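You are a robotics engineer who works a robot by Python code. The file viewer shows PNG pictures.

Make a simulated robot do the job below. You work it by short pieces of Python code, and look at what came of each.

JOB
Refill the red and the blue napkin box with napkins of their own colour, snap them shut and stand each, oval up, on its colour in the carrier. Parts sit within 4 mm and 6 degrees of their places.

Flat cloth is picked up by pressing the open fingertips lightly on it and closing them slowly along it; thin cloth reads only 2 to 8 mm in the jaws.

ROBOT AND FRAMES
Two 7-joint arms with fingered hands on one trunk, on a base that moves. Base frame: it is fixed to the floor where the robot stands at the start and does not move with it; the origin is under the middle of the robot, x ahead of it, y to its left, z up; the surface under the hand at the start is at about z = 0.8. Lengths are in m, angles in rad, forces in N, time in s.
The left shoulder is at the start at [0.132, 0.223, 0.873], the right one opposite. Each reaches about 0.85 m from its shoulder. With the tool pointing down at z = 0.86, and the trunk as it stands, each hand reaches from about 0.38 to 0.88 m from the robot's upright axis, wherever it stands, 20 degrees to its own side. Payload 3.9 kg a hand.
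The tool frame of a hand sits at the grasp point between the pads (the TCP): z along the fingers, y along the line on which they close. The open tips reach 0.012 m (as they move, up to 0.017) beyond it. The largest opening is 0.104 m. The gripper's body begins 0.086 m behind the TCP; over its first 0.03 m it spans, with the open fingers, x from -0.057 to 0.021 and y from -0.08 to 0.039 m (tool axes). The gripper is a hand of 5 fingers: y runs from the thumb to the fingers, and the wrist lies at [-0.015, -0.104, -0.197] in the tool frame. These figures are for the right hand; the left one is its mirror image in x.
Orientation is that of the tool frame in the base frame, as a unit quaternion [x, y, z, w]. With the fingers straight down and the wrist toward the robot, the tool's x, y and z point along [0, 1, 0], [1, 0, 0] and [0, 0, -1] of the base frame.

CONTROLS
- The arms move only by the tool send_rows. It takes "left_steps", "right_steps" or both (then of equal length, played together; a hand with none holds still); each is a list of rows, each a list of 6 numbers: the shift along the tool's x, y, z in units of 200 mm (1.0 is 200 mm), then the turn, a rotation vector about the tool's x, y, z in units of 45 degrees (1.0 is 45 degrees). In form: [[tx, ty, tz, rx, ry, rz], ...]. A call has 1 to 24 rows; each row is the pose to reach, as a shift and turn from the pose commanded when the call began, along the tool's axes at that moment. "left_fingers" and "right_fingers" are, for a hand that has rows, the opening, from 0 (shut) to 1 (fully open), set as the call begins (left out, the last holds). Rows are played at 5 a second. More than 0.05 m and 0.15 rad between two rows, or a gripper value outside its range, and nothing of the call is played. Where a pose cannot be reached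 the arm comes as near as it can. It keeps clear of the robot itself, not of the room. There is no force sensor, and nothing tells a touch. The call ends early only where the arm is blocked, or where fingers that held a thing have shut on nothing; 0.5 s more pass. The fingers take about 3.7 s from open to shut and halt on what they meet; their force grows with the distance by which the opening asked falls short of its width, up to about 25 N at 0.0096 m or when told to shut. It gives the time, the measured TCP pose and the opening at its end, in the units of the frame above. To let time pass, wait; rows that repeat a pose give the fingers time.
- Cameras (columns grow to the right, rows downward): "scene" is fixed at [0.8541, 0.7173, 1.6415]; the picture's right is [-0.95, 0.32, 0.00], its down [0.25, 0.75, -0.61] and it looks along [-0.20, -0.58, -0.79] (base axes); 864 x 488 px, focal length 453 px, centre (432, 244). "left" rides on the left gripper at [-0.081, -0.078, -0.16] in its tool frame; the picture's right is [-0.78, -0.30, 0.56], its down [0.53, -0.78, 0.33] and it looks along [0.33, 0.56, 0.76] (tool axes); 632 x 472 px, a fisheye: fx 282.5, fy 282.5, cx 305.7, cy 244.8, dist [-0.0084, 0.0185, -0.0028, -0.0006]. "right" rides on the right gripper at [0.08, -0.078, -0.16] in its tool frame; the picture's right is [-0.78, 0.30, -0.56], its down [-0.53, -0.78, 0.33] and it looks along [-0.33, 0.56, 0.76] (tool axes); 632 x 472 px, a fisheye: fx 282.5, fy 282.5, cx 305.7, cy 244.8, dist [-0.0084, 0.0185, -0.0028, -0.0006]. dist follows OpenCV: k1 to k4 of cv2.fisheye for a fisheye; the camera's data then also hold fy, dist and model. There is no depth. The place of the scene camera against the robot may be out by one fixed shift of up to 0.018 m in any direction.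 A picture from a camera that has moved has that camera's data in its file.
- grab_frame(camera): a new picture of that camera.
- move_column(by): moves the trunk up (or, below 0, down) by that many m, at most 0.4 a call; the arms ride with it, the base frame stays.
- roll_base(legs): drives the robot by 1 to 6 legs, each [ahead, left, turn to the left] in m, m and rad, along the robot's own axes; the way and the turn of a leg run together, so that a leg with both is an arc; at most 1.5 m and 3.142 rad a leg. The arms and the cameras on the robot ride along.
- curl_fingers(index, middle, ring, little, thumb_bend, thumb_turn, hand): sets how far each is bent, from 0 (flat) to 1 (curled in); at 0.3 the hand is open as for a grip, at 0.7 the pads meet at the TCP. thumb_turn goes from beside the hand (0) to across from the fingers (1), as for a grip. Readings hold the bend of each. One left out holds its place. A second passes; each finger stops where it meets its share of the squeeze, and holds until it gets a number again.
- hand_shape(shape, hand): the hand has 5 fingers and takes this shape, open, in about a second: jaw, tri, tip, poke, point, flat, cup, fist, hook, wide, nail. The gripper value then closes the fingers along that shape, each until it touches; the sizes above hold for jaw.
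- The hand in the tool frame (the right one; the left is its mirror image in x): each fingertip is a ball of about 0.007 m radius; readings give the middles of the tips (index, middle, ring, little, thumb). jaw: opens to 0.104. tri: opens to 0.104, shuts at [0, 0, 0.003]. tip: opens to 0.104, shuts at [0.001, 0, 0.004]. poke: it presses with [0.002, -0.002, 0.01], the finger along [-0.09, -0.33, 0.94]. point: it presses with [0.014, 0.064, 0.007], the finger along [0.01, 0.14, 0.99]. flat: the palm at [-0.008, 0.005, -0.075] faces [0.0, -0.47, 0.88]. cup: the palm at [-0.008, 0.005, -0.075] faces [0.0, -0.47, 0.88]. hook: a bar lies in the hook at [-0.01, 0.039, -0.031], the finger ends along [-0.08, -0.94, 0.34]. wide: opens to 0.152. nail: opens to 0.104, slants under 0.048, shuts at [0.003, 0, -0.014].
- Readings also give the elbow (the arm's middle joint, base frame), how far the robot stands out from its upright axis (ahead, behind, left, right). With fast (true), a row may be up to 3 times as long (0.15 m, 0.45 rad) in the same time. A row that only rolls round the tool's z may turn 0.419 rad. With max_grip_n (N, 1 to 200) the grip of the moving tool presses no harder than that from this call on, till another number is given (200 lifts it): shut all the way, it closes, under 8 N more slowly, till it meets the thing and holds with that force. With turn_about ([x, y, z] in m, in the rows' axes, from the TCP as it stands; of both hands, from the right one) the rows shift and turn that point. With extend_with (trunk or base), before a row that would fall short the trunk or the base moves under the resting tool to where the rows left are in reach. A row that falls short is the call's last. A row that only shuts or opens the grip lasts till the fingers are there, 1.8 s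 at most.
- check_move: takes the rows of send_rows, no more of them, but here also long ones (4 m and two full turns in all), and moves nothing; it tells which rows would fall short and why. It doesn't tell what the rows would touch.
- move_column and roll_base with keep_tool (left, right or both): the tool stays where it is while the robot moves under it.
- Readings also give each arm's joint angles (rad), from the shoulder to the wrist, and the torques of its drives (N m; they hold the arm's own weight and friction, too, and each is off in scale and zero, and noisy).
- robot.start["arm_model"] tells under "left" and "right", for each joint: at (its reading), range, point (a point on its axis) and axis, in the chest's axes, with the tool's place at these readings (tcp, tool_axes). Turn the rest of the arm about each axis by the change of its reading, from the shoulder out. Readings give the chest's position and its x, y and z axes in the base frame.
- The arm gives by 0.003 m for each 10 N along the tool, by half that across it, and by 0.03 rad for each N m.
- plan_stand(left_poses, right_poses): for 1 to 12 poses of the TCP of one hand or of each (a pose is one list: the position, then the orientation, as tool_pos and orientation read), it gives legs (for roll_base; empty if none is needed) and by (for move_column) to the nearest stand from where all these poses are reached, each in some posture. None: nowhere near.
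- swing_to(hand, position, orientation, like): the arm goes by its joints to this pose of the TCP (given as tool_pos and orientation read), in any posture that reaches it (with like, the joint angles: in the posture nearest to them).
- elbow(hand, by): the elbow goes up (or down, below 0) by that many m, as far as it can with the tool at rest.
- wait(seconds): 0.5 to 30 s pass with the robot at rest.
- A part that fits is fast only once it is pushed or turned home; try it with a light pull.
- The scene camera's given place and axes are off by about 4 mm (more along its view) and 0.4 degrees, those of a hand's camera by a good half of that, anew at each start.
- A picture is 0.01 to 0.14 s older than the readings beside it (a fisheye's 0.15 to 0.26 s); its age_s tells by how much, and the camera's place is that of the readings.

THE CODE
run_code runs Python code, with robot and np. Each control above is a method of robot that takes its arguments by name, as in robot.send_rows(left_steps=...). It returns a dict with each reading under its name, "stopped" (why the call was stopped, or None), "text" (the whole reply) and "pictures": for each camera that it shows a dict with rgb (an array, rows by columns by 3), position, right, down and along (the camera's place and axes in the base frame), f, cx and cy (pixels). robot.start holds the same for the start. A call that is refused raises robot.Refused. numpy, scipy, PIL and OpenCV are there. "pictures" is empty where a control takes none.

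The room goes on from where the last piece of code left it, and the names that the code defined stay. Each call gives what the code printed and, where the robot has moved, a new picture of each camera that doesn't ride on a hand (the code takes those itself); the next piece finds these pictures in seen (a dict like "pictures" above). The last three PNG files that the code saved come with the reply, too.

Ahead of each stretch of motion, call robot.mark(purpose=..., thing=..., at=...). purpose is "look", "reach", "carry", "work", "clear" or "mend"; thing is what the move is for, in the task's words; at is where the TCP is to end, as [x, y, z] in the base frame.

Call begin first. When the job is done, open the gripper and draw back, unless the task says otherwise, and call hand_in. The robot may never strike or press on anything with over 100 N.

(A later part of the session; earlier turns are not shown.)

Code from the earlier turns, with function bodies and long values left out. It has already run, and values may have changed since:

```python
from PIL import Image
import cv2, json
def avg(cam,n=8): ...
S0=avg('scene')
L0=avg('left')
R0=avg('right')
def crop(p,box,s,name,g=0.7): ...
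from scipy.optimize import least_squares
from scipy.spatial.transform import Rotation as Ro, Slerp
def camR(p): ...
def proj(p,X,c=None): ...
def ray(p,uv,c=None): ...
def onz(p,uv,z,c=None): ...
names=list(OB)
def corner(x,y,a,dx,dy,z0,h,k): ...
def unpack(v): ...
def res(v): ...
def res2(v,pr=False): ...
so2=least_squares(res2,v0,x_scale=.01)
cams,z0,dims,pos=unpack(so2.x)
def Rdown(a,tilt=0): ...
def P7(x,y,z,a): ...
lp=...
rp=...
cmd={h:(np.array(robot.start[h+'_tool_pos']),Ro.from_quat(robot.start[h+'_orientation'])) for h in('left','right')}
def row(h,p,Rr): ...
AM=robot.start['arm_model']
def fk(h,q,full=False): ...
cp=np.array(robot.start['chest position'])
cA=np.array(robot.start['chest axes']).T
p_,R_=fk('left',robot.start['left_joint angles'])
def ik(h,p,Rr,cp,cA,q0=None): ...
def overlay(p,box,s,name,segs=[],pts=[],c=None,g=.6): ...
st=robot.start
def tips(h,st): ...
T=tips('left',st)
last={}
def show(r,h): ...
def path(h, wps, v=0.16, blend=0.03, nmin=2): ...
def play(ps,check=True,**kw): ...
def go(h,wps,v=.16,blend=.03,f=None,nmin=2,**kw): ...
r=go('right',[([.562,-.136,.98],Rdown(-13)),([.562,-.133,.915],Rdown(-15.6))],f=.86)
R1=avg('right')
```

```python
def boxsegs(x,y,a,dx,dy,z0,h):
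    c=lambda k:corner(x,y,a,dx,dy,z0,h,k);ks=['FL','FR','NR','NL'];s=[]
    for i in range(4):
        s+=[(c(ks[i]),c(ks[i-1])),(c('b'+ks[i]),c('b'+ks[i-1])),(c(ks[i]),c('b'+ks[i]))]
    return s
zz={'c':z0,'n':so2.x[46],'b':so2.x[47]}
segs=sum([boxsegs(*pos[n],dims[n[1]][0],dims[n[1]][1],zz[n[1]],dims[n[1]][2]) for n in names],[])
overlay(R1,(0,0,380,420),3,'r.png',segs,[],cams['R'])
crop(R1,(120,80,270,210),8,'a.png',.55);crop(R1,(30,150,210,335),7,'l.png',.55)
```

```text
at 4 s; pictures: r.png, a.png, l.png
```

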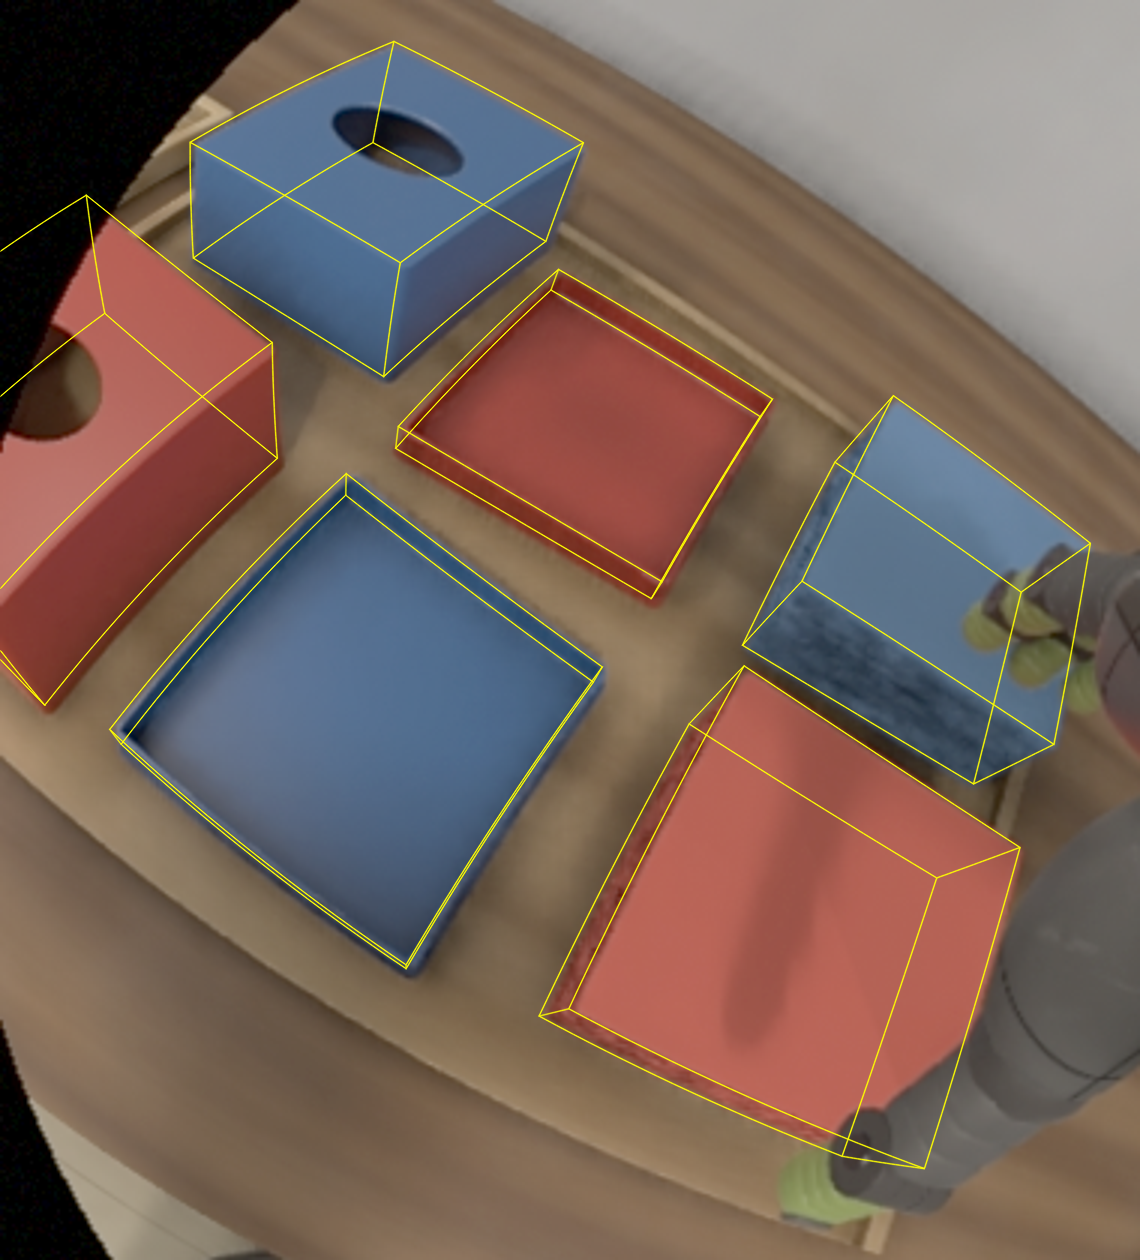

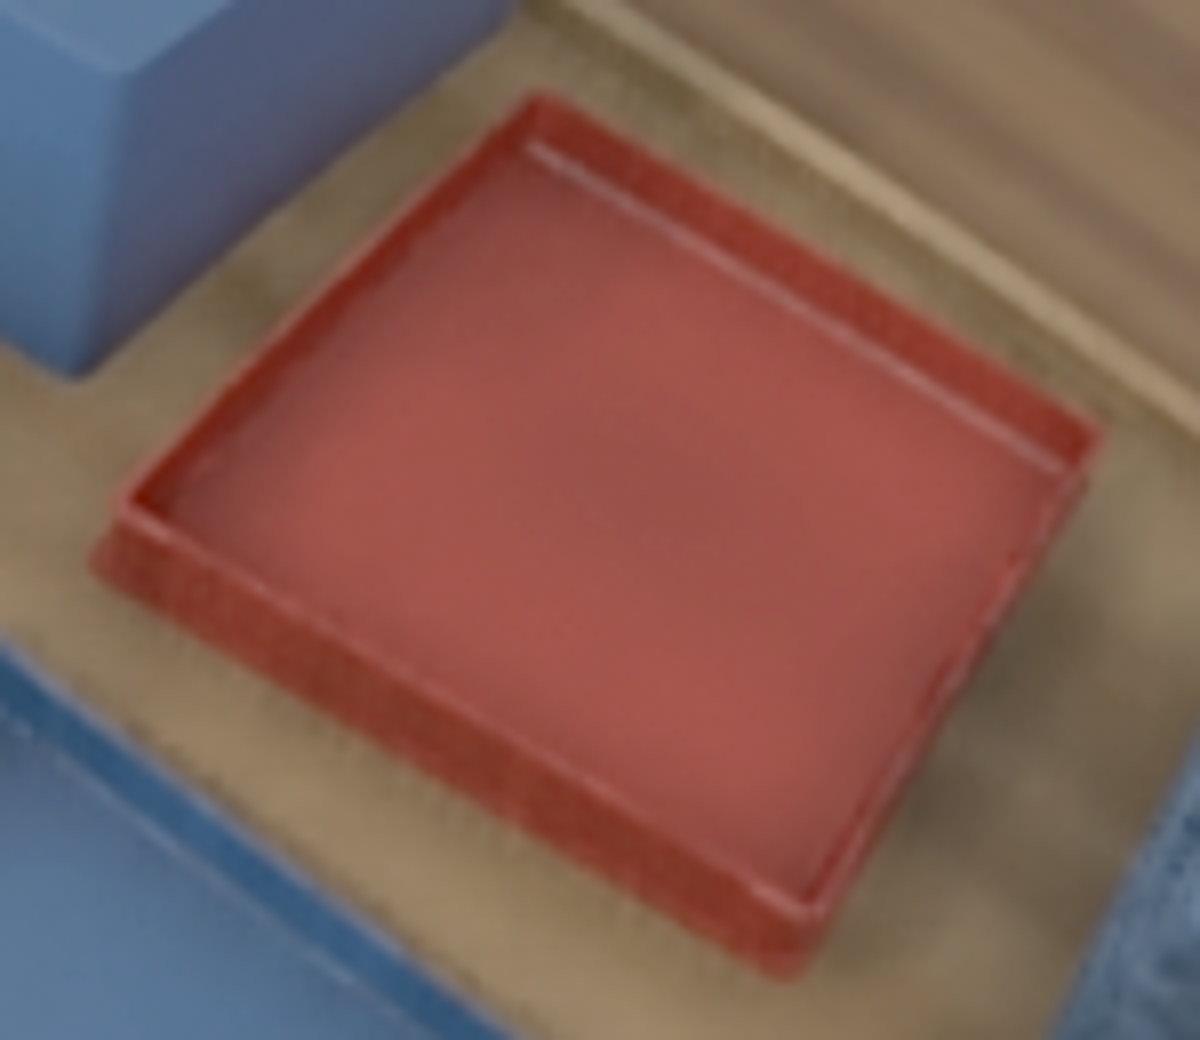

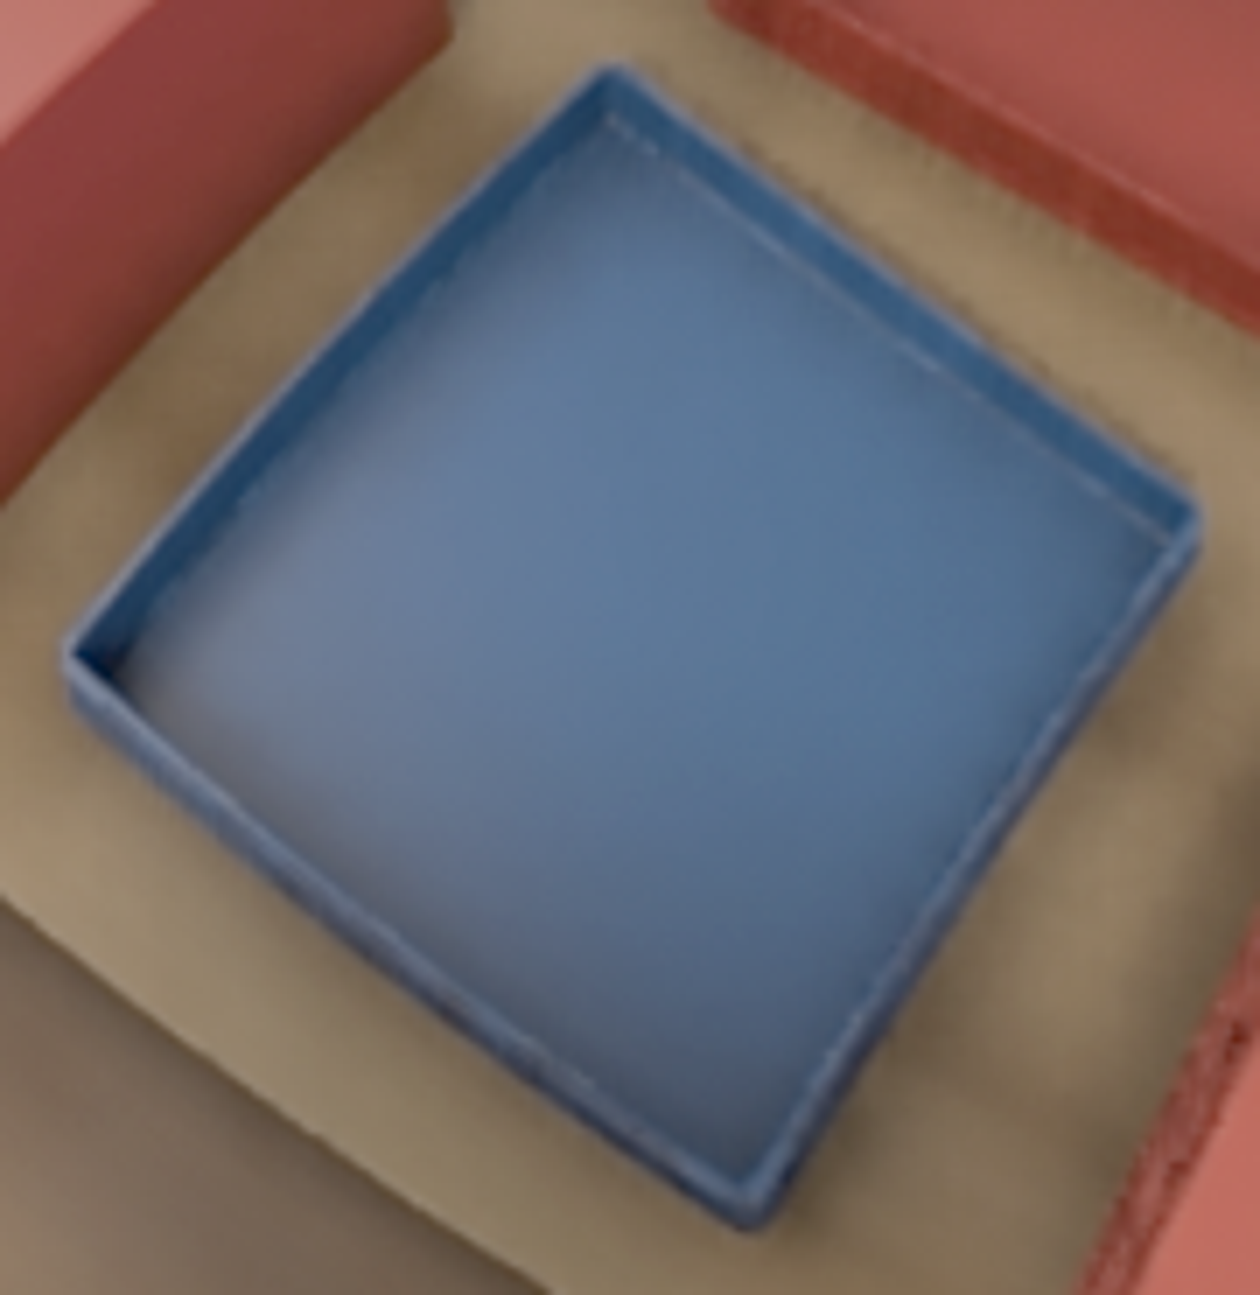

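```python
from scipy.ndimage import map_coordinates, gaussian_filter1d
SG=np.array([[1,1],[1,-1],[-1,-1],[-1,1]])
def verts(d,ps): # d=[top,bottom,h]; ps=[x,y,z(bottom centre),rx,ry,yaw]
    V=np.r_[np.c_[SG*d[0]/2,np.full(4,d[2])],np.c_[SG*d[1]/2,np.zeros(4)]]
    return Ro.from_euler('xyz',ps[3:6]).apply(V)+ps[:3]
FACES=[[0,1,2,3],[4,5,6,7]]+[[i,(i+1)%4,(i+1)%4+4,i+4] for i in range(4)]
EDGES=[(i,(i+1)%4) for i in range(4)]+[(i+4,(i+1)%4+4) for i in range(4)]+[(i,i+4) for i in range(4)]
def planes(V):
    c=V.mean(0);N=[];D=[]
    for f in FACES:
        n=np.cross(V[f[1]]-V[f[0]],V[f[2]]-V[f[0]]);n/=np.linalg.norm(n)
        if n@(V[f[0]]-c)<0:n=-n
        N.append(n);D.append(n@V[f[0]])
    return np.array(N),np.array(D)
def hidden(o,X,pl,m=.003):
    N,D=pl;d=X-o;a=N@d;b=D+m-N@o;t=b/np.where(abs(a)<1e-12,1e-12,a)
    t0=max([0]+list(t[a<0]));t1=min([1]+list(t[a>=0]));return t0<t1
def iscol(c,col):
    if col=='r':return c[0]>1.9*c[1] and c[0]>1.9*c[2] and c[0]>35
    return c[2]>1.25*c[0] and c[2]>25
PAR={};PRI={}
def par(n,v,s): PAR[n]=np.array(v,float);PRI[n]=(np.array(v,float),np.array(s,float)*np.ones(len(v)))
par('S',np.zeros(6),[.01]*3+[.006]*3);par('L',np.zeros(6),[.002]*3+[.004]*3);par('R',np.zeros(6),[.002]*3+[.004]*3)
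for c in 'SLR':PAR[c]=cams[c].copy()
par('dc',[.114,.118,.058],.01);par('dn',[.106,.106,.047],.01);par('db',[.113,.115,.013],.01)
for n in names: par(n,[*pos[n][:2],zz[n[1]],0,0,pos[n][2]],[.02,.02,.02,.001,.001,.2])
VIEWS={}
def addview(name,p,cam,objs,sig=None):
    VIEWS[name]=dict(p=p,cam=cam,objs=objs,m=[])
    par('v'+name,np.zeros(6),sig if sig is not None else ([1e-5]*6 if cam=='S' else [.0004]*3+[.0012]*3))
def vc(name,P=PAR): return P[VIEWS[name]['cam']]+P['v'+name]
def ov(n,P=PAR): return verts(P['d'+n[1]],P[n])
def measure(name,rng=3,only=None):
    v=VIEWS[name];p=v['p'];c=vc(name);o=np.array(p['position']);im=p['fl'];out=[]
    Vs={n:ov(n) for n in v['objs']};PL={n:planes(V) for n,V in Vs.items()}
    ts=np.arange(-rng-3,rng+3.01,.25)
    for n,V in Vs.items():
        if only and n not in only: continue
        vis=PL[n][0]@o-PL[n][1]>0
        for ei,(i,j) in enumerate(EDGES):
            if (n,ei) in v.get('skip',[]):continue
            fs=[k for k,f in enumerate(FACES) if i in f and j in f];nv=vis[fs].sum()
            if nv==0 or (nv==2 and (n[1]=='b' or ei>=8)):continue
            uv=proj(p,V[[i,j]],c);Lp=np.linalg.norm(uv[1]-uv[0])
            if Lp<10:continue
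            for t in np.linspace(.1,.9,int(min(24,max(2,Lp/5)))):
                X=V[i]*(1-t)+V[j]*t
                if any(hidden(o,X,PL[k],v.get('marg',.003)) for k in Vs if k!=n and (n,k) not in v.get('noocc',[])):continue
                a=proj(p,[X,X+(V[j]-V[i])*.01,V.mean(0)],c);tg=a[1]-a[0];nr=np.array([tg[1],-tg[0]])/np.linalg.norm(tg)
                if nr@(a[0]-a[2])<0:nr=-nr
                if not(6<a[0,0]<im.shape[1]-6 and 6<a[0,1]<im.shape[0]-6):continue
                if p.get('model')=='fisheye' and np.hypot(a[0,0]-p['cx'],a[0,1]-p['cy'])>310:continue
                prof=0
                for w in(-1,0,1):
                    q=a[0]+ts[:,None]*nr+w*np.array([-nr[1],nr[0]])-.5
                    prof=prof+np.array([map_coordinates(im[:,:,k],[q[:,1],q[:,0]],order=1,mode='nearest') for k in range(3)]).T/3
                g=gaussian_filter1d(prof,2,axis=0,order=1)
                if nv==1: g=g-.7*g.mean(1,keepdims=True)
                g=np.linalg.norm(g,axis=1);k=12+g[12:-12].argmax()
                if g[k]<.7 or g[k]<g[k-1] or g[k]<g[k+1]:continue
                if not iscol(prof[k-10],n[0]):continue
                if nv==2 and not iscol(prof[k+10],n[0]):continue
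                s=ts[k]+.25*.5*(g[k-1]-g[k+1])/(g[k-1]-2*g[k]+g[k+1])
                out.append((n,i,j,t,a[0]+s*nr,nr,nv))
    v['m']=out;v['pack']={}
    for n in Vs:
        mm=[m for m in out if m[0]==n]
        if mm:v['pack'][n]=[np.array([m[k] for m in mm]) for k in range(1,7)]
def vres(name,P):
    v=VIEWS[name];r=[]
    for n,(i,j,t,uv,nr,nv) in v['pack'].items():
        V=ov(n,P);X=V[i]*(1-t[:,None])+V[j]*t[:,None]
        r.append(((proj(v['p'],X,vc(name,P))-uv)*nr).sum(1))
    return np.concatenate(r) if r else np.zeros(0)
def fit(views,free,rngs=(3,2,1.5),extra=None,only=None):
    for rng in rngs:
        for w in views:measure(w,rng,only)
        def un(x):
            P=dict(PAR);k=0
            for n in free:P[n]=x[k:k+len(PAR[n])];k+=len(PAR[n])
            return P
        def f(x):
            P=un(x);r=np.concatenate([vres(w,P) for w in views]);s=max(.3,rng/5)
            r=np.sign(r)*s*np.sqrt(np.log1p((r/s)**2))/.6
            return np.concatenate([r]+[(P[n]-PRI[n][0])/PRI[n][1] for n in free]+([extra(P)] if extra else []))
        s=least_squares(f,np.concatenate([PAR[n] for n in free]),x_scale=.001,max_nfev=25);PAR.update(un(s.x))
    for w in views:
        r=vres(w,PAR);print(w,len(r),'med %.2f'%np.median(abs(r)),end='; ')
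    print()
    for n in free:print(n,PAR[n][:3],np.degrees(PAR[n][3:]).round(2))
def showfit(name,box,s,fn,g=.6):
    v=VIEWS[name];segs=[];o=np.array(v['p']['position'])
    for n in v['objs']:
        V=ov(n);N,D=planes(V);vis=N@o-D>0
        segs+=[(V[i],V[j]) for i,j in EDGES if any(vis[k] for k,f in enumerate(FACES) if i in f and j in f)]
    overlay(v['p'],box,s,fn,segs,[],vc(name),g)
    im=np.array(Image.open(fn))
    for m in v['m']:cv2.circle(im,tuple(int(t) for t in (m[4]-box[:2])*s),2,(0,255,0),-1)
    Image.fromarray(im).save(fn)
addview('S0',S0,'S',names);addview('L0',L0,'L',names);addview('R0',R0,'R',names);addview('R1',R1,'R',names)
def ex0(P): return np.array([P['rc'][2]-P['bc'][2],P['rb'][2]-P['bb'][2],P['rc'][2]-P['rb'][2],P['rn'][2]-P['bn'][2],P['dn'][0]-P['dn'][1]])/.0002
import time;t0=time.time()
fit(['S0','L0','R0','R1'],['S','L','R','vL0','vR0','vR1','dc','dn','db']+names,extra=ex0);print(time.time()-t0)
showfit('R1',(0,0,380,420),3,'r.png');showfit('L0',(340,10,620,230),5,'l.png');showfit('S0',(320,115,500,295),6,'a.png')
```

```text
S0 225 med 0.13; L0 264 med 0.09; R0 351 med 0.11; R1 534 med 0.09; 
S [0.004  0.0136 0.0009] [-0.11 -0.3   0.14]
L [-0.0001  0.     -0.0014] [-0.03  0.01  0.04]
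R [-0.001   0.0017 -0.0006] [-0.23 -0.14  0.09]
vL0 [-0.      0.     -0.0001] [-0.  0.  0.]
vR0 [0.0002 0.0003 0.0003] [-0.04  0.05 -0.05]
vR1 [-0.0002 -0.0002 -0.0003] [ 0.02 -0.06  0.06]
dc [0.1169 0.1195 0.0577] []
dn [0.1075 0.1073 0.0483] []
db [0.1154 0.1198 0.0127] []
rc [0.6394 0.1476 0.8095] [ -0.02  -0.01 -18.69]
bc [0.7979 0.097  0.8093] [ -0.01  -0.01 -13.65]
rn [ 0.5603 -0.1351  0.8221] [ -0.    -0.02 -15.62]
bn [ 0.7026 -0.1747  0.8222] [ -0.    -0.02 -12.71]
rb [ 0.7429 -0.032   0.8096] [  0.     0.   -11.61]
bb [0.6002 0.0074 0.8097] [  0.    -0.   -18.61]
8.477818489074707
at 4 s; pictures: r.png, l.png, a.png
```

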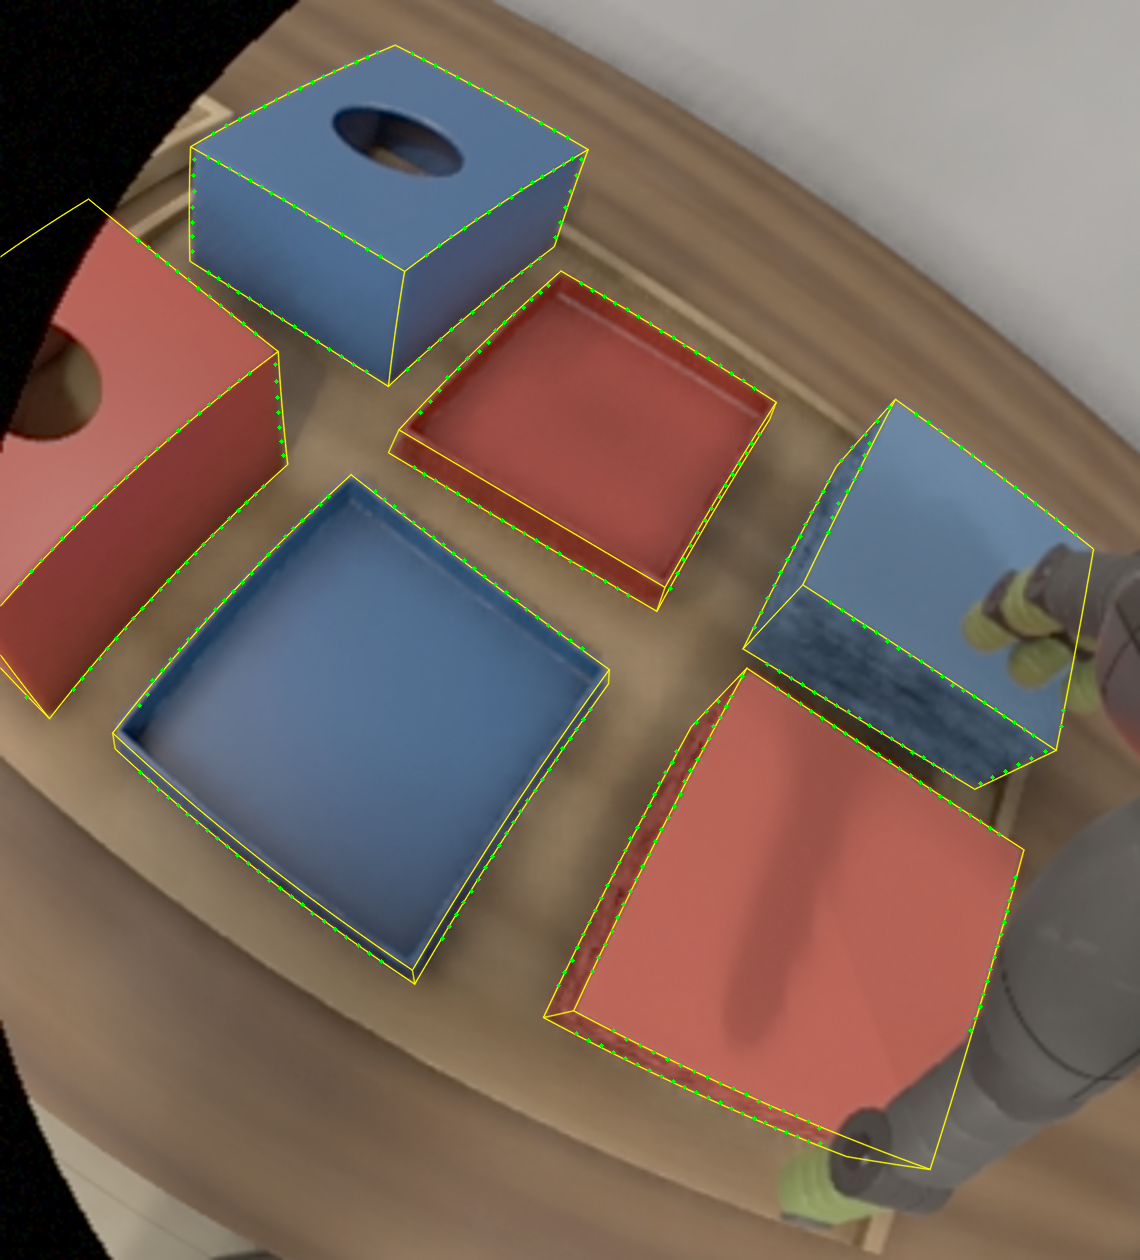

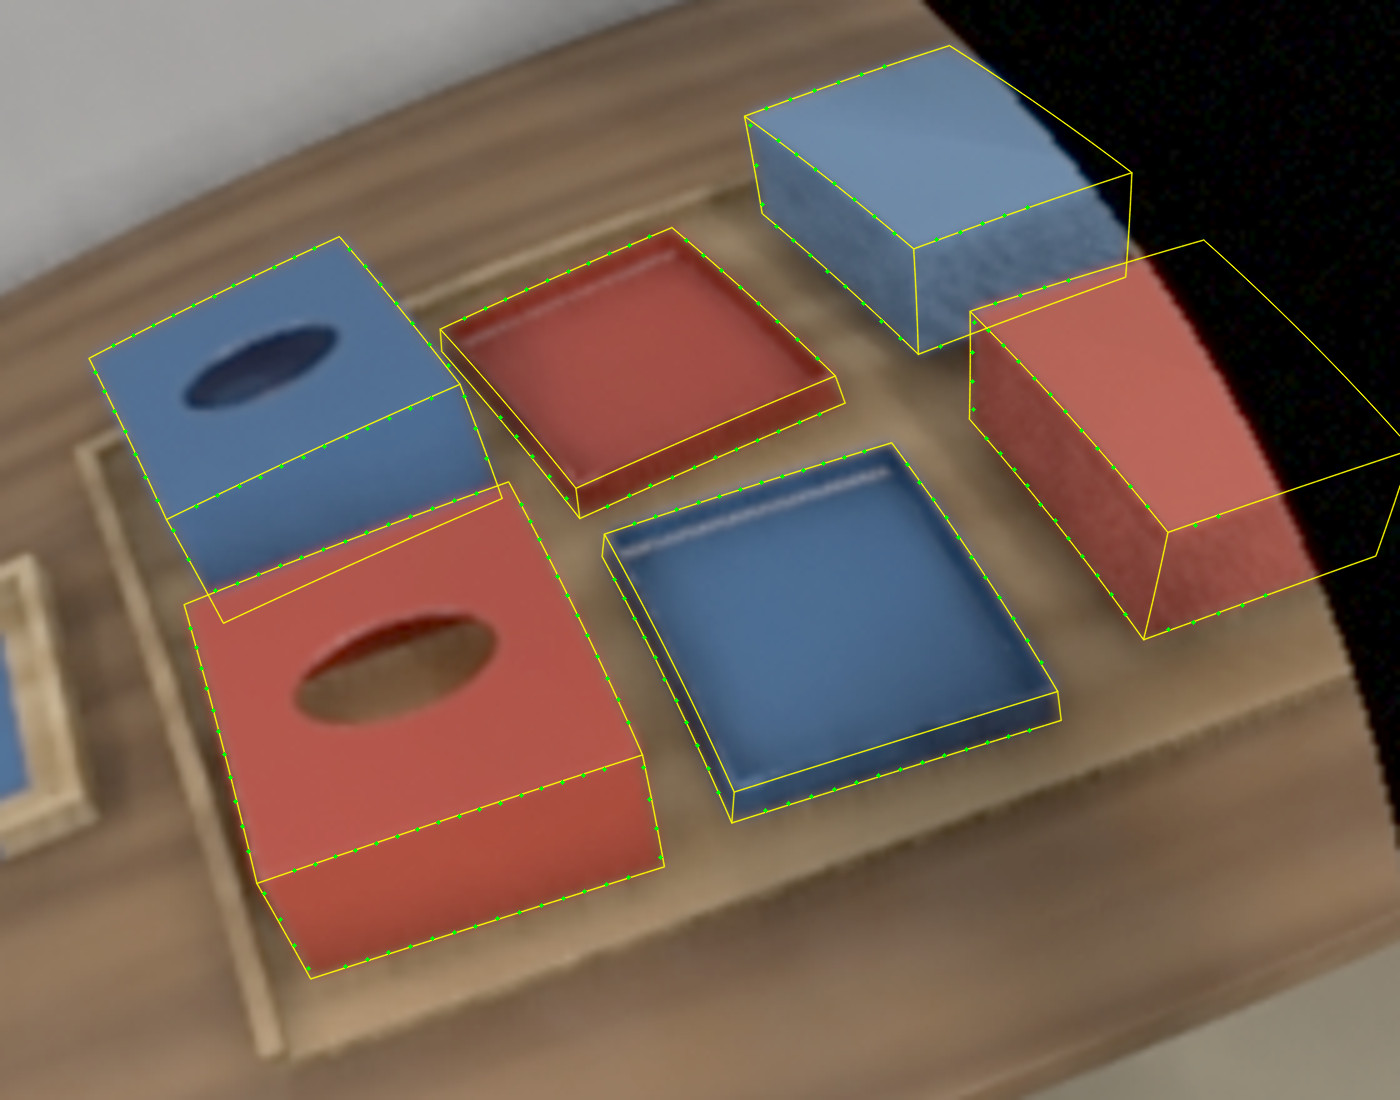

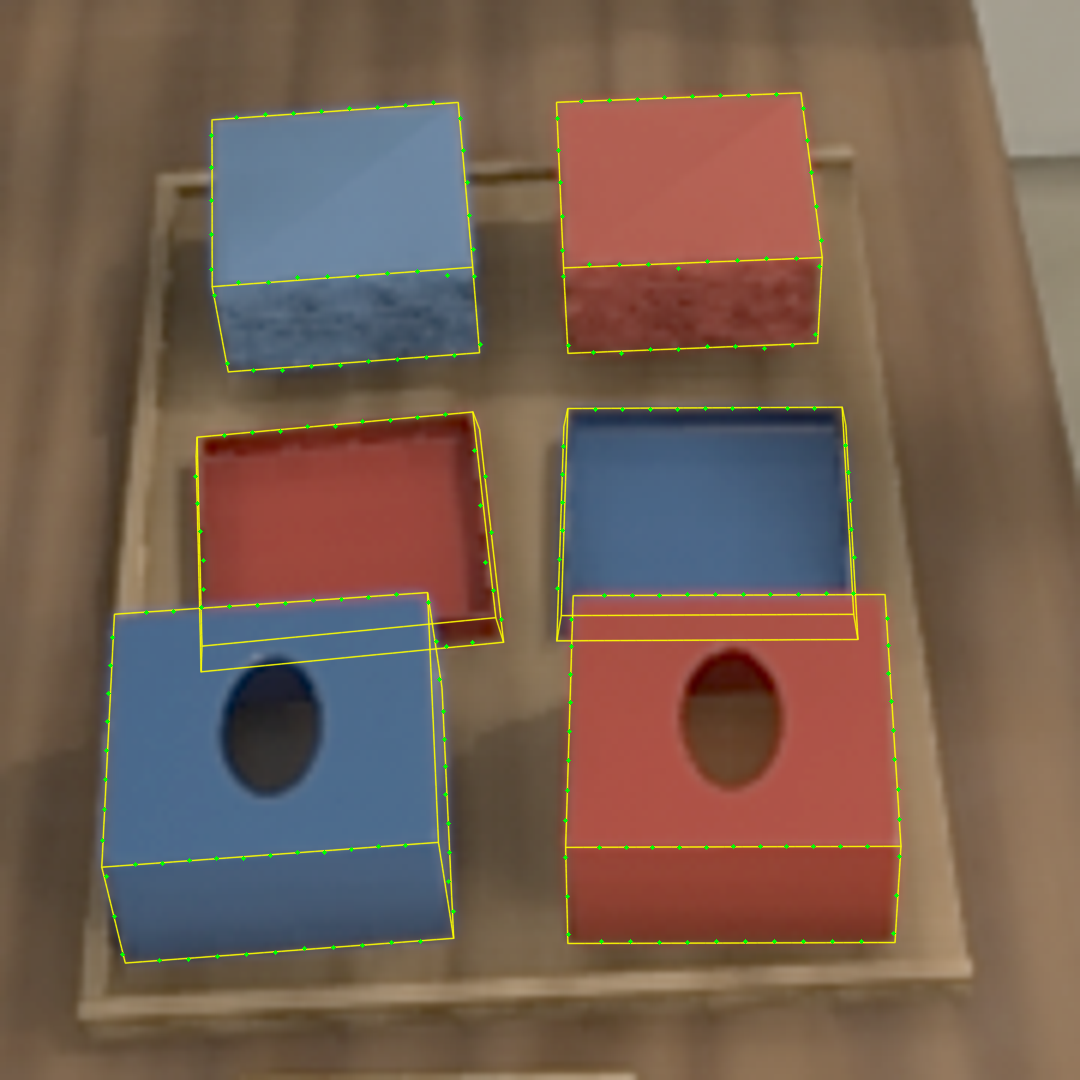

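```python
r=go('right',[([.5605,-.1357,.8585],Rdown(-15.55))],v=.1)
r=play({'right':[cmd['right']]*4},right_fingers=.63,max_grip_n=12)
R2=avg('right');S2=avg('scene',3)
def newpose(n,src,sig=[.02]*3+[.1]*3): par(n,src,sig)
newpose('rn2',PAR['rn'])
ob=['rc','bc','bn','rb','bb','rn2']
addview('R2',R2,'R',ob);addview('S2',S2,'S',ob)
fit(['R2','S2'],['vR2','rn2'],rngs=(5,3,2,1.5))
showfit('R2',(0,0,480,472),2.5,'r.png')
```

```text
right stop None t 5.4 pos [0.5601, -0.1366, 0.8597] cmd [ 0.5605 -0.1357  0.8585] yaw -15.69 roterr [ 0.05 -0.25 -0.14] w 0.1303
  q [2.487, 0.663, -1.497, 1.967, -1.751, 1.749, -1.625] tau [12.63, -2.24, 6.61, -2.75, -0.76, -0.03, -0.07] chest [0.0993, 0.0013, 0.8899]
  tips [[0.0066, 0.0716, -0.006], [-0.0105, 0.0731, -0.0045], [-0.0283, 0.0729, -0.0077], [-0.0435, 0.0688, -0.0285], [0.0005, -0.0735, -0.0054]] bend [0.23, 0.23, 0.21, 0.13, 0.0, 1.0]
right stop None t 7.3 pos [0.5606, -0.1348, 0.8602] cmd [ 0.5605 -0.1357  0.8585] yaw -15.69 roterr [ 0.05 -0.25 -0.14] w 0.1048
  q [2.487, 0.663, -1.496, 1.965, -1.749, 1.749, -1.627] tau [11.95, -2.22, 6.04, -2.55, -0.67, 0.15, -0.1] chest [0.0991, 0.0014, 0.8899]
  tips [[0.0061, 0.0605, 0.0022], [-0.0111, 0.059, 0.0037], [-0.0276, 0.0578, -0.0001], [-0.0439, 0.0534, -0.0168], [-0.0005, -0.0629, -0.0002]] bend [0.3, 0.31, 0.31, 0.34, 0.34, 0.97]
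right 2.968688972437119
scene 0.5379507207112898
R2 450 med 0.15; S2 215 med 0.14; 
vR2 [-0.0007  0.0005  0.0007] [ 0.04 -0.02  0.01]
rn2 [ 0.5595 -0.1345  0.822 ] [  0.25  -0.06 -16.03]
at 7 s; pictures: scene, r.png
```

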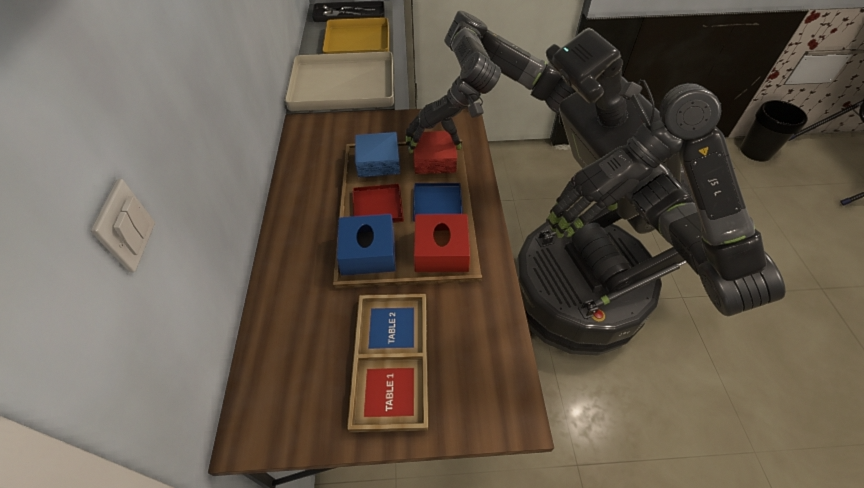

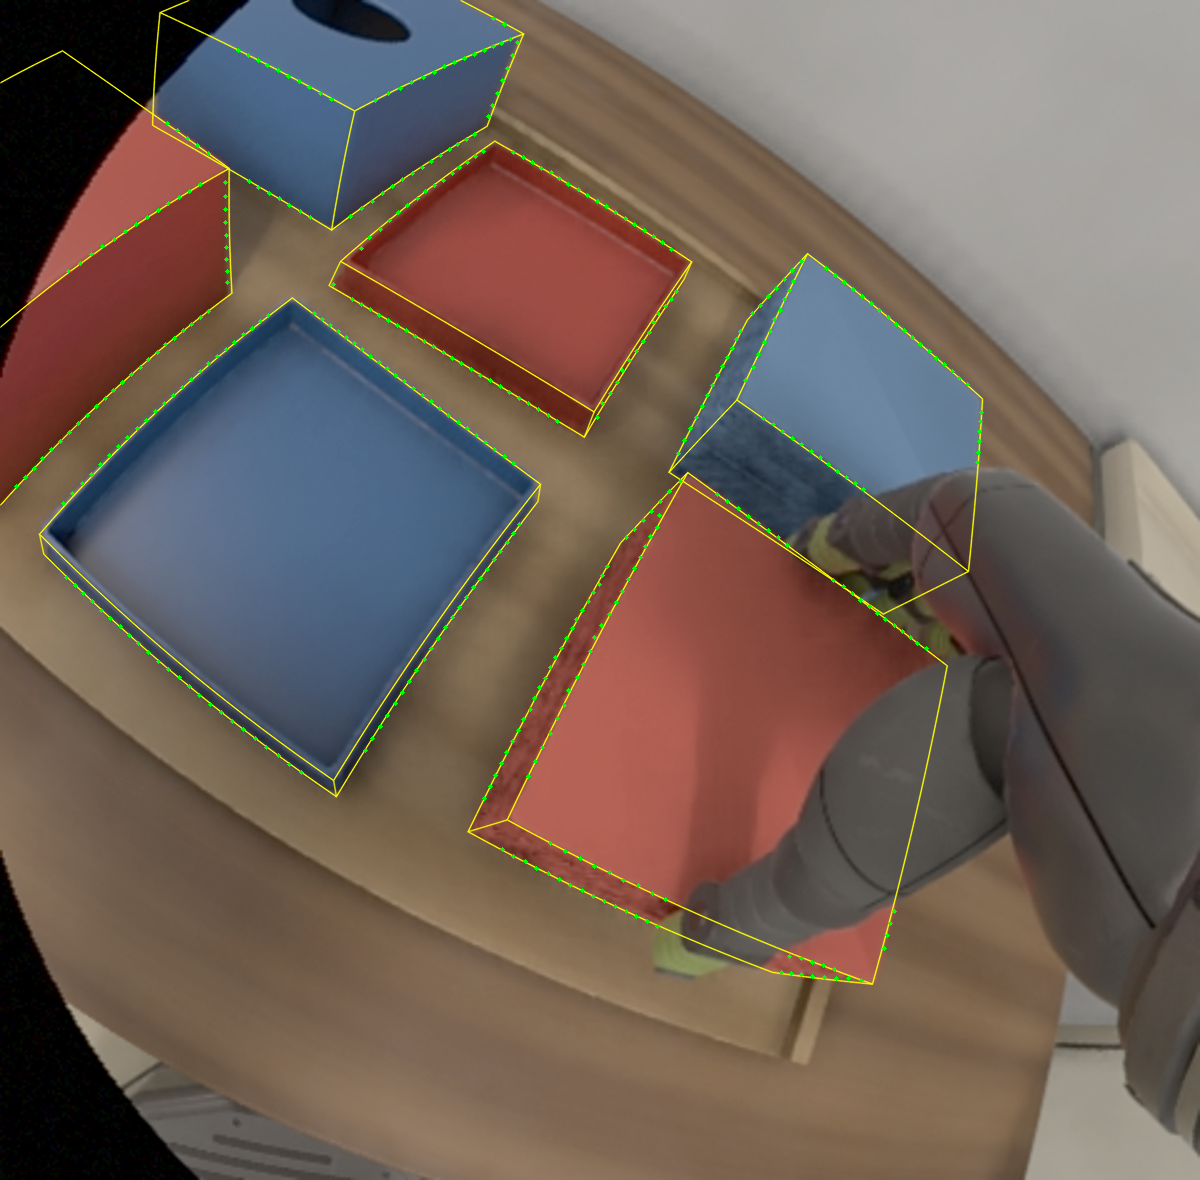

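```python
def TR(ps): return np.array(ps[:3]),Ro.from_euler('xyz',ps[3:6])
def toolfor(h,cur,tgt):
    (p0,r0),(p1,r1)=TR(cur),TR(tgt);d=r1*r0.inv()
    return p1+d.apply(cmd[h][0]-p0),d*cmd[h][1]
def above(n,z): q=PAR[n].copy();q[2]=z;q[3:5]=0;return q
Z=np.array([0,0,1.])
tg=above('rb',.834);p,Rr=toolfor('right',PAR['rn2'],tg)
robot.mark(purpose='carry',thing='red napkins',at=[float(x) for x in p-.021*Z])
r=go('right',[(cmd['right'][0]+.068*Z,cmd['right'][1]),(p+.056*Z,Rr),(p,Rr)],v=.15,blend=.04)
R3=avg('right');S3=avg('scene',3)
newpose('rn3',tg);ob=['rc','bc','bn','rb','bb','rn3']
addview('R3',R3,'R',ob);addview('S3',S3,'S',ob)
fit(['R3','S3'],['vR3','rn3'],rngs=(6,3,2,1.5))
showfit('R3',(0,0,480,472),2.5,'r.png');showfit('S3',(320,115,500,295),6,'a.png')
```

```text
right stop None t 10.5 pos [0.7463, -0.0329, 0.8738] cmd [ 0.7441 -0.033   0.8705] yaw -10.87 roterr [ 0.31 -0.2   0.25] w 0.1037
  q [2.4, 0.124, -1.56, 0.976, -1.85, 1.494, -2.11] tau [18.77, 0.63, 5.76, -1.91, -0.66, -0.4, -0.04] chest [0.0993, 0.0019, 0.889]
  tips [[0.0059, 0.058, 0.0024], [-0.0108, 0.0577, 0.0039], [-0.0276, 0.0578, -0.0001], [-0.0437, 0.054, -0.0173], [-0.0012, -0.0628, 0.001]] bend [0.3, 0.3, 0.31, 0.34, 0.3, 0.97]
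right 3.651998664787225
scene 0.5380236132289906
R3 336 med 0.18; S3 162 med 0.15; 
vR3 [0.0006 0.0016 0.0011] [-0.03  0.08 -0.09]
rn3 [ 0.74   -0.0408  0.832 ] [-13.28   3.04 -11.95]
at 10 s; pictures: scene, r.png, a.png
```

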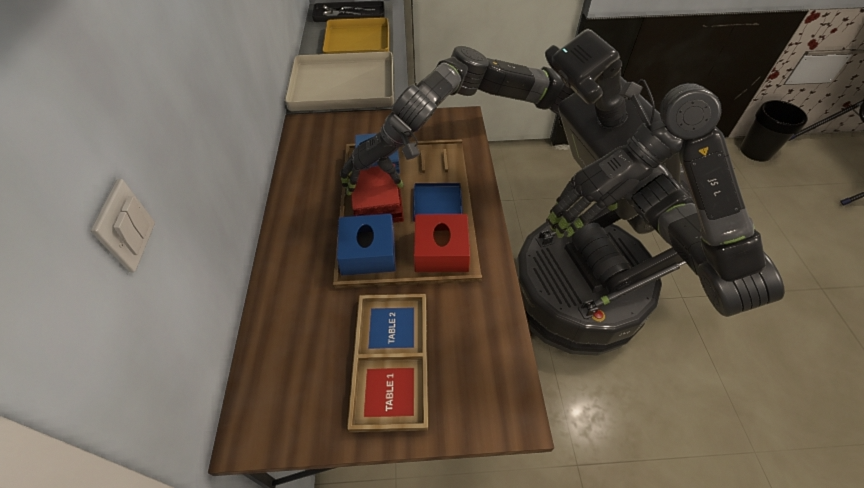

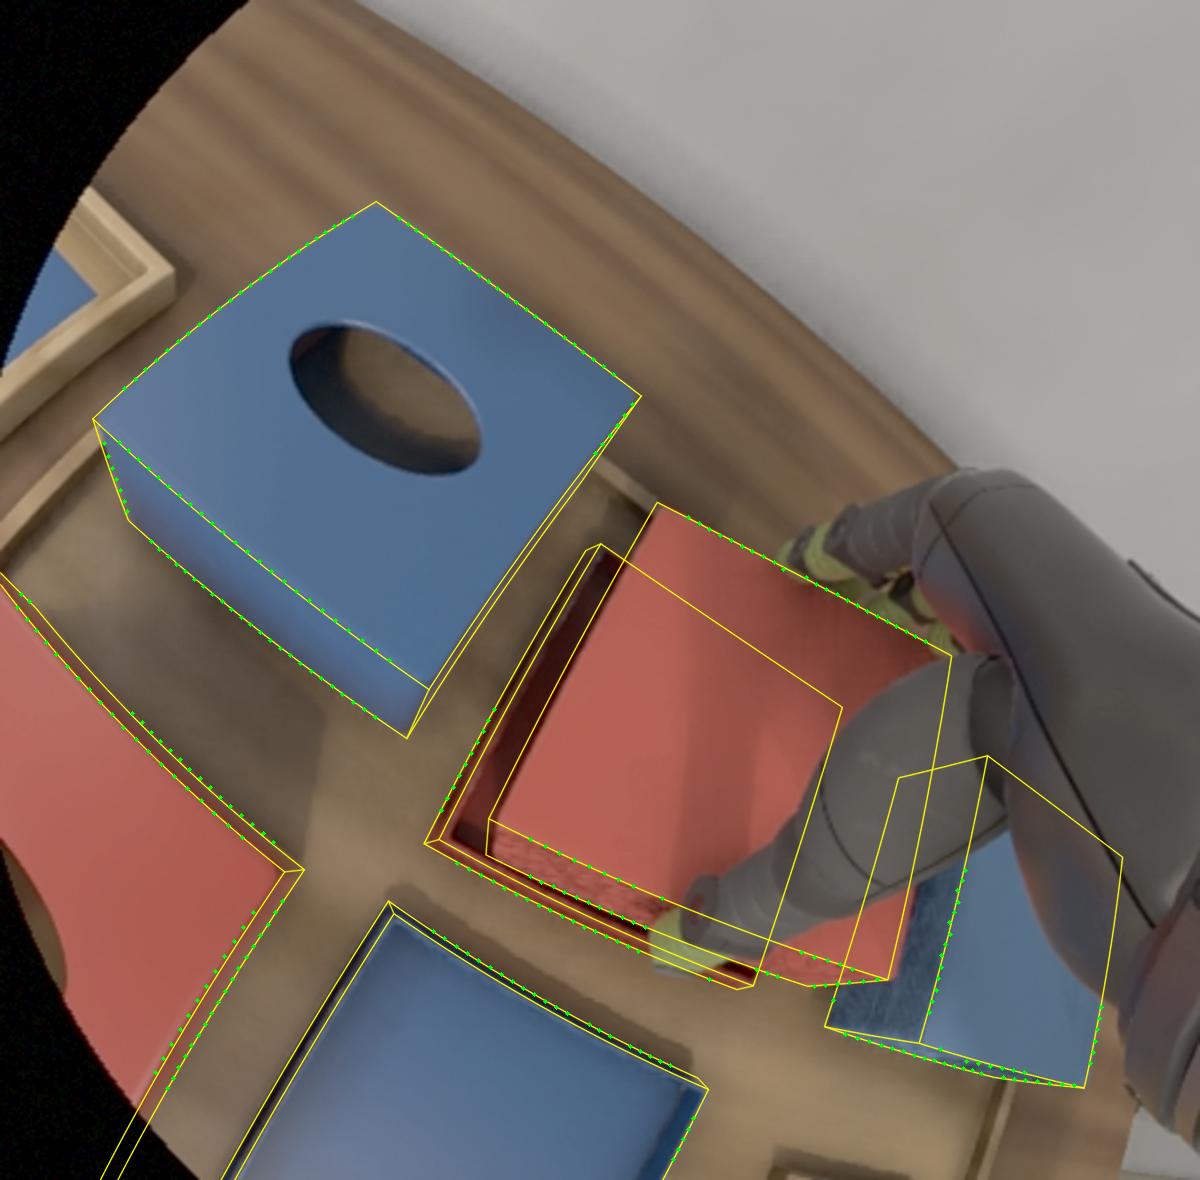

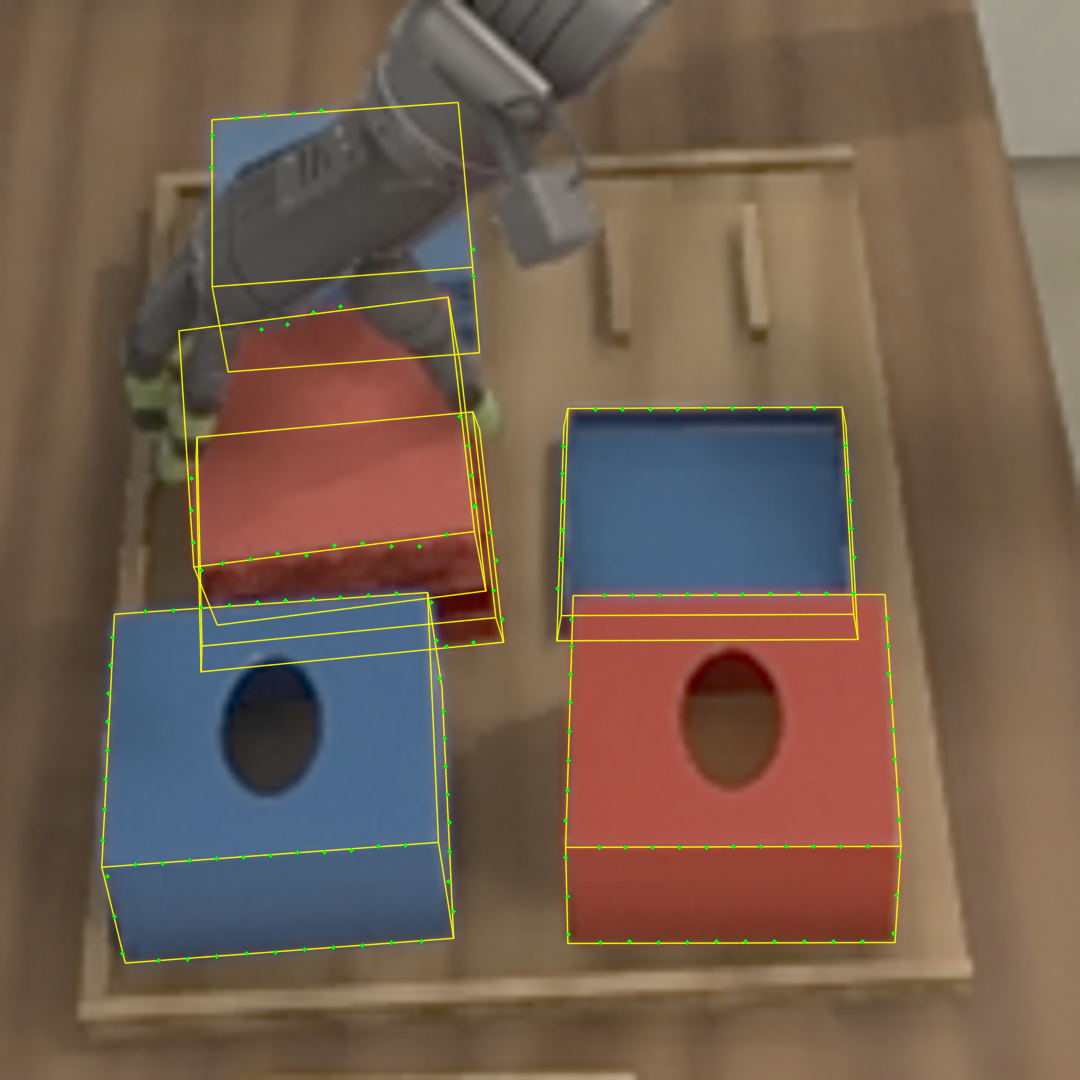

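```python
for w in['L0','R0','R1','R2','R3']:PRI['v'+w]=(np.zeros(6),np.array([.0008]*3+[.0015]*3))
PRI['rn3']=(PAR['rn3'].copy(),np.array([.02]*3+[.2]*3))
fit(['S0','L0','R0','R1','R2','R3','S3'],['S','L','R','vL0','vR0','vR1','vR2','vR3','dc','dn','db','rn2','rn3']+names,rngs=(5,4,3,2,1.5),extra=ex0)
showfit('R3',(0,60,480,472),2.7,'r.png');showfit('S3',(330,145,430,235),10,'a.png');crop(R3,(160,180,420,420),5,'l.png',.55)
```

```text
S0 225 med 0.14; L0 264 med 0.11; R0 353 med 0.09; R1 533 med 0.10; R2 446 med 0.10; R3 350 med 0.10; S3 159 med 0.17; 
S [ 0.0041  0.0155 -0.001 ] [-0.04 -0.34  0.05]
L [-0.0008 -0.0002 -0.0013] [-0.07  0.03 -0.06]
R [-0.0005  0.0016  0.0002] [-0.1  -0.17  0.01]
vL0 [-0.0001 -0.     -0.0002] [-0.01  0.   -0.01]
vR0 [0.0006 0.0003 0.0001] [-0.02  0.02 -0.04]
vR1 [-0.0004 -0.0011 -0.0009] [-0.04 -0.04  0.04]
vR2 [-0.001   0.      0.0003] [0.06 0.   0.04]
vR3 [0.0007 0.0011 0.0006] [-0.02 -0.   -0.04]
dc [0.1169 0.1203 0.0574] []
dn [0.1075 0.1072 0.0487] []
db [0.1153 0.12   0.013 ] []
rn2 [ 0.5608 -0.1346  0.8218] [  0.3   -0.17 -15.9 ]
rn3 [ 0.7408 -0.0427  0.8322] [-13.57   2.96 -11.82]
rc [0.6404 0.148  0.8098] [ -0.02  -0.04 -18.48]
bc [0.7993 0.0977 0.8095] [  0.    -0.02 -13.47]
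rn [ 0.5615 -0.1352  0.8222] [ -0.01  -0.02 -15.5 ]
bn [ 0.7042 -0.1746  0.8222] [  0.01  -0.02 -12.46]
rb [ 0.744  -0.0319  0.8099] [  0.01   0.01 -11.45]
bb [0.6012 0.0075 0.8101] [  0.02   0.   -18.53]
at 10 s; pictures: r.png, a.png, l.png
```

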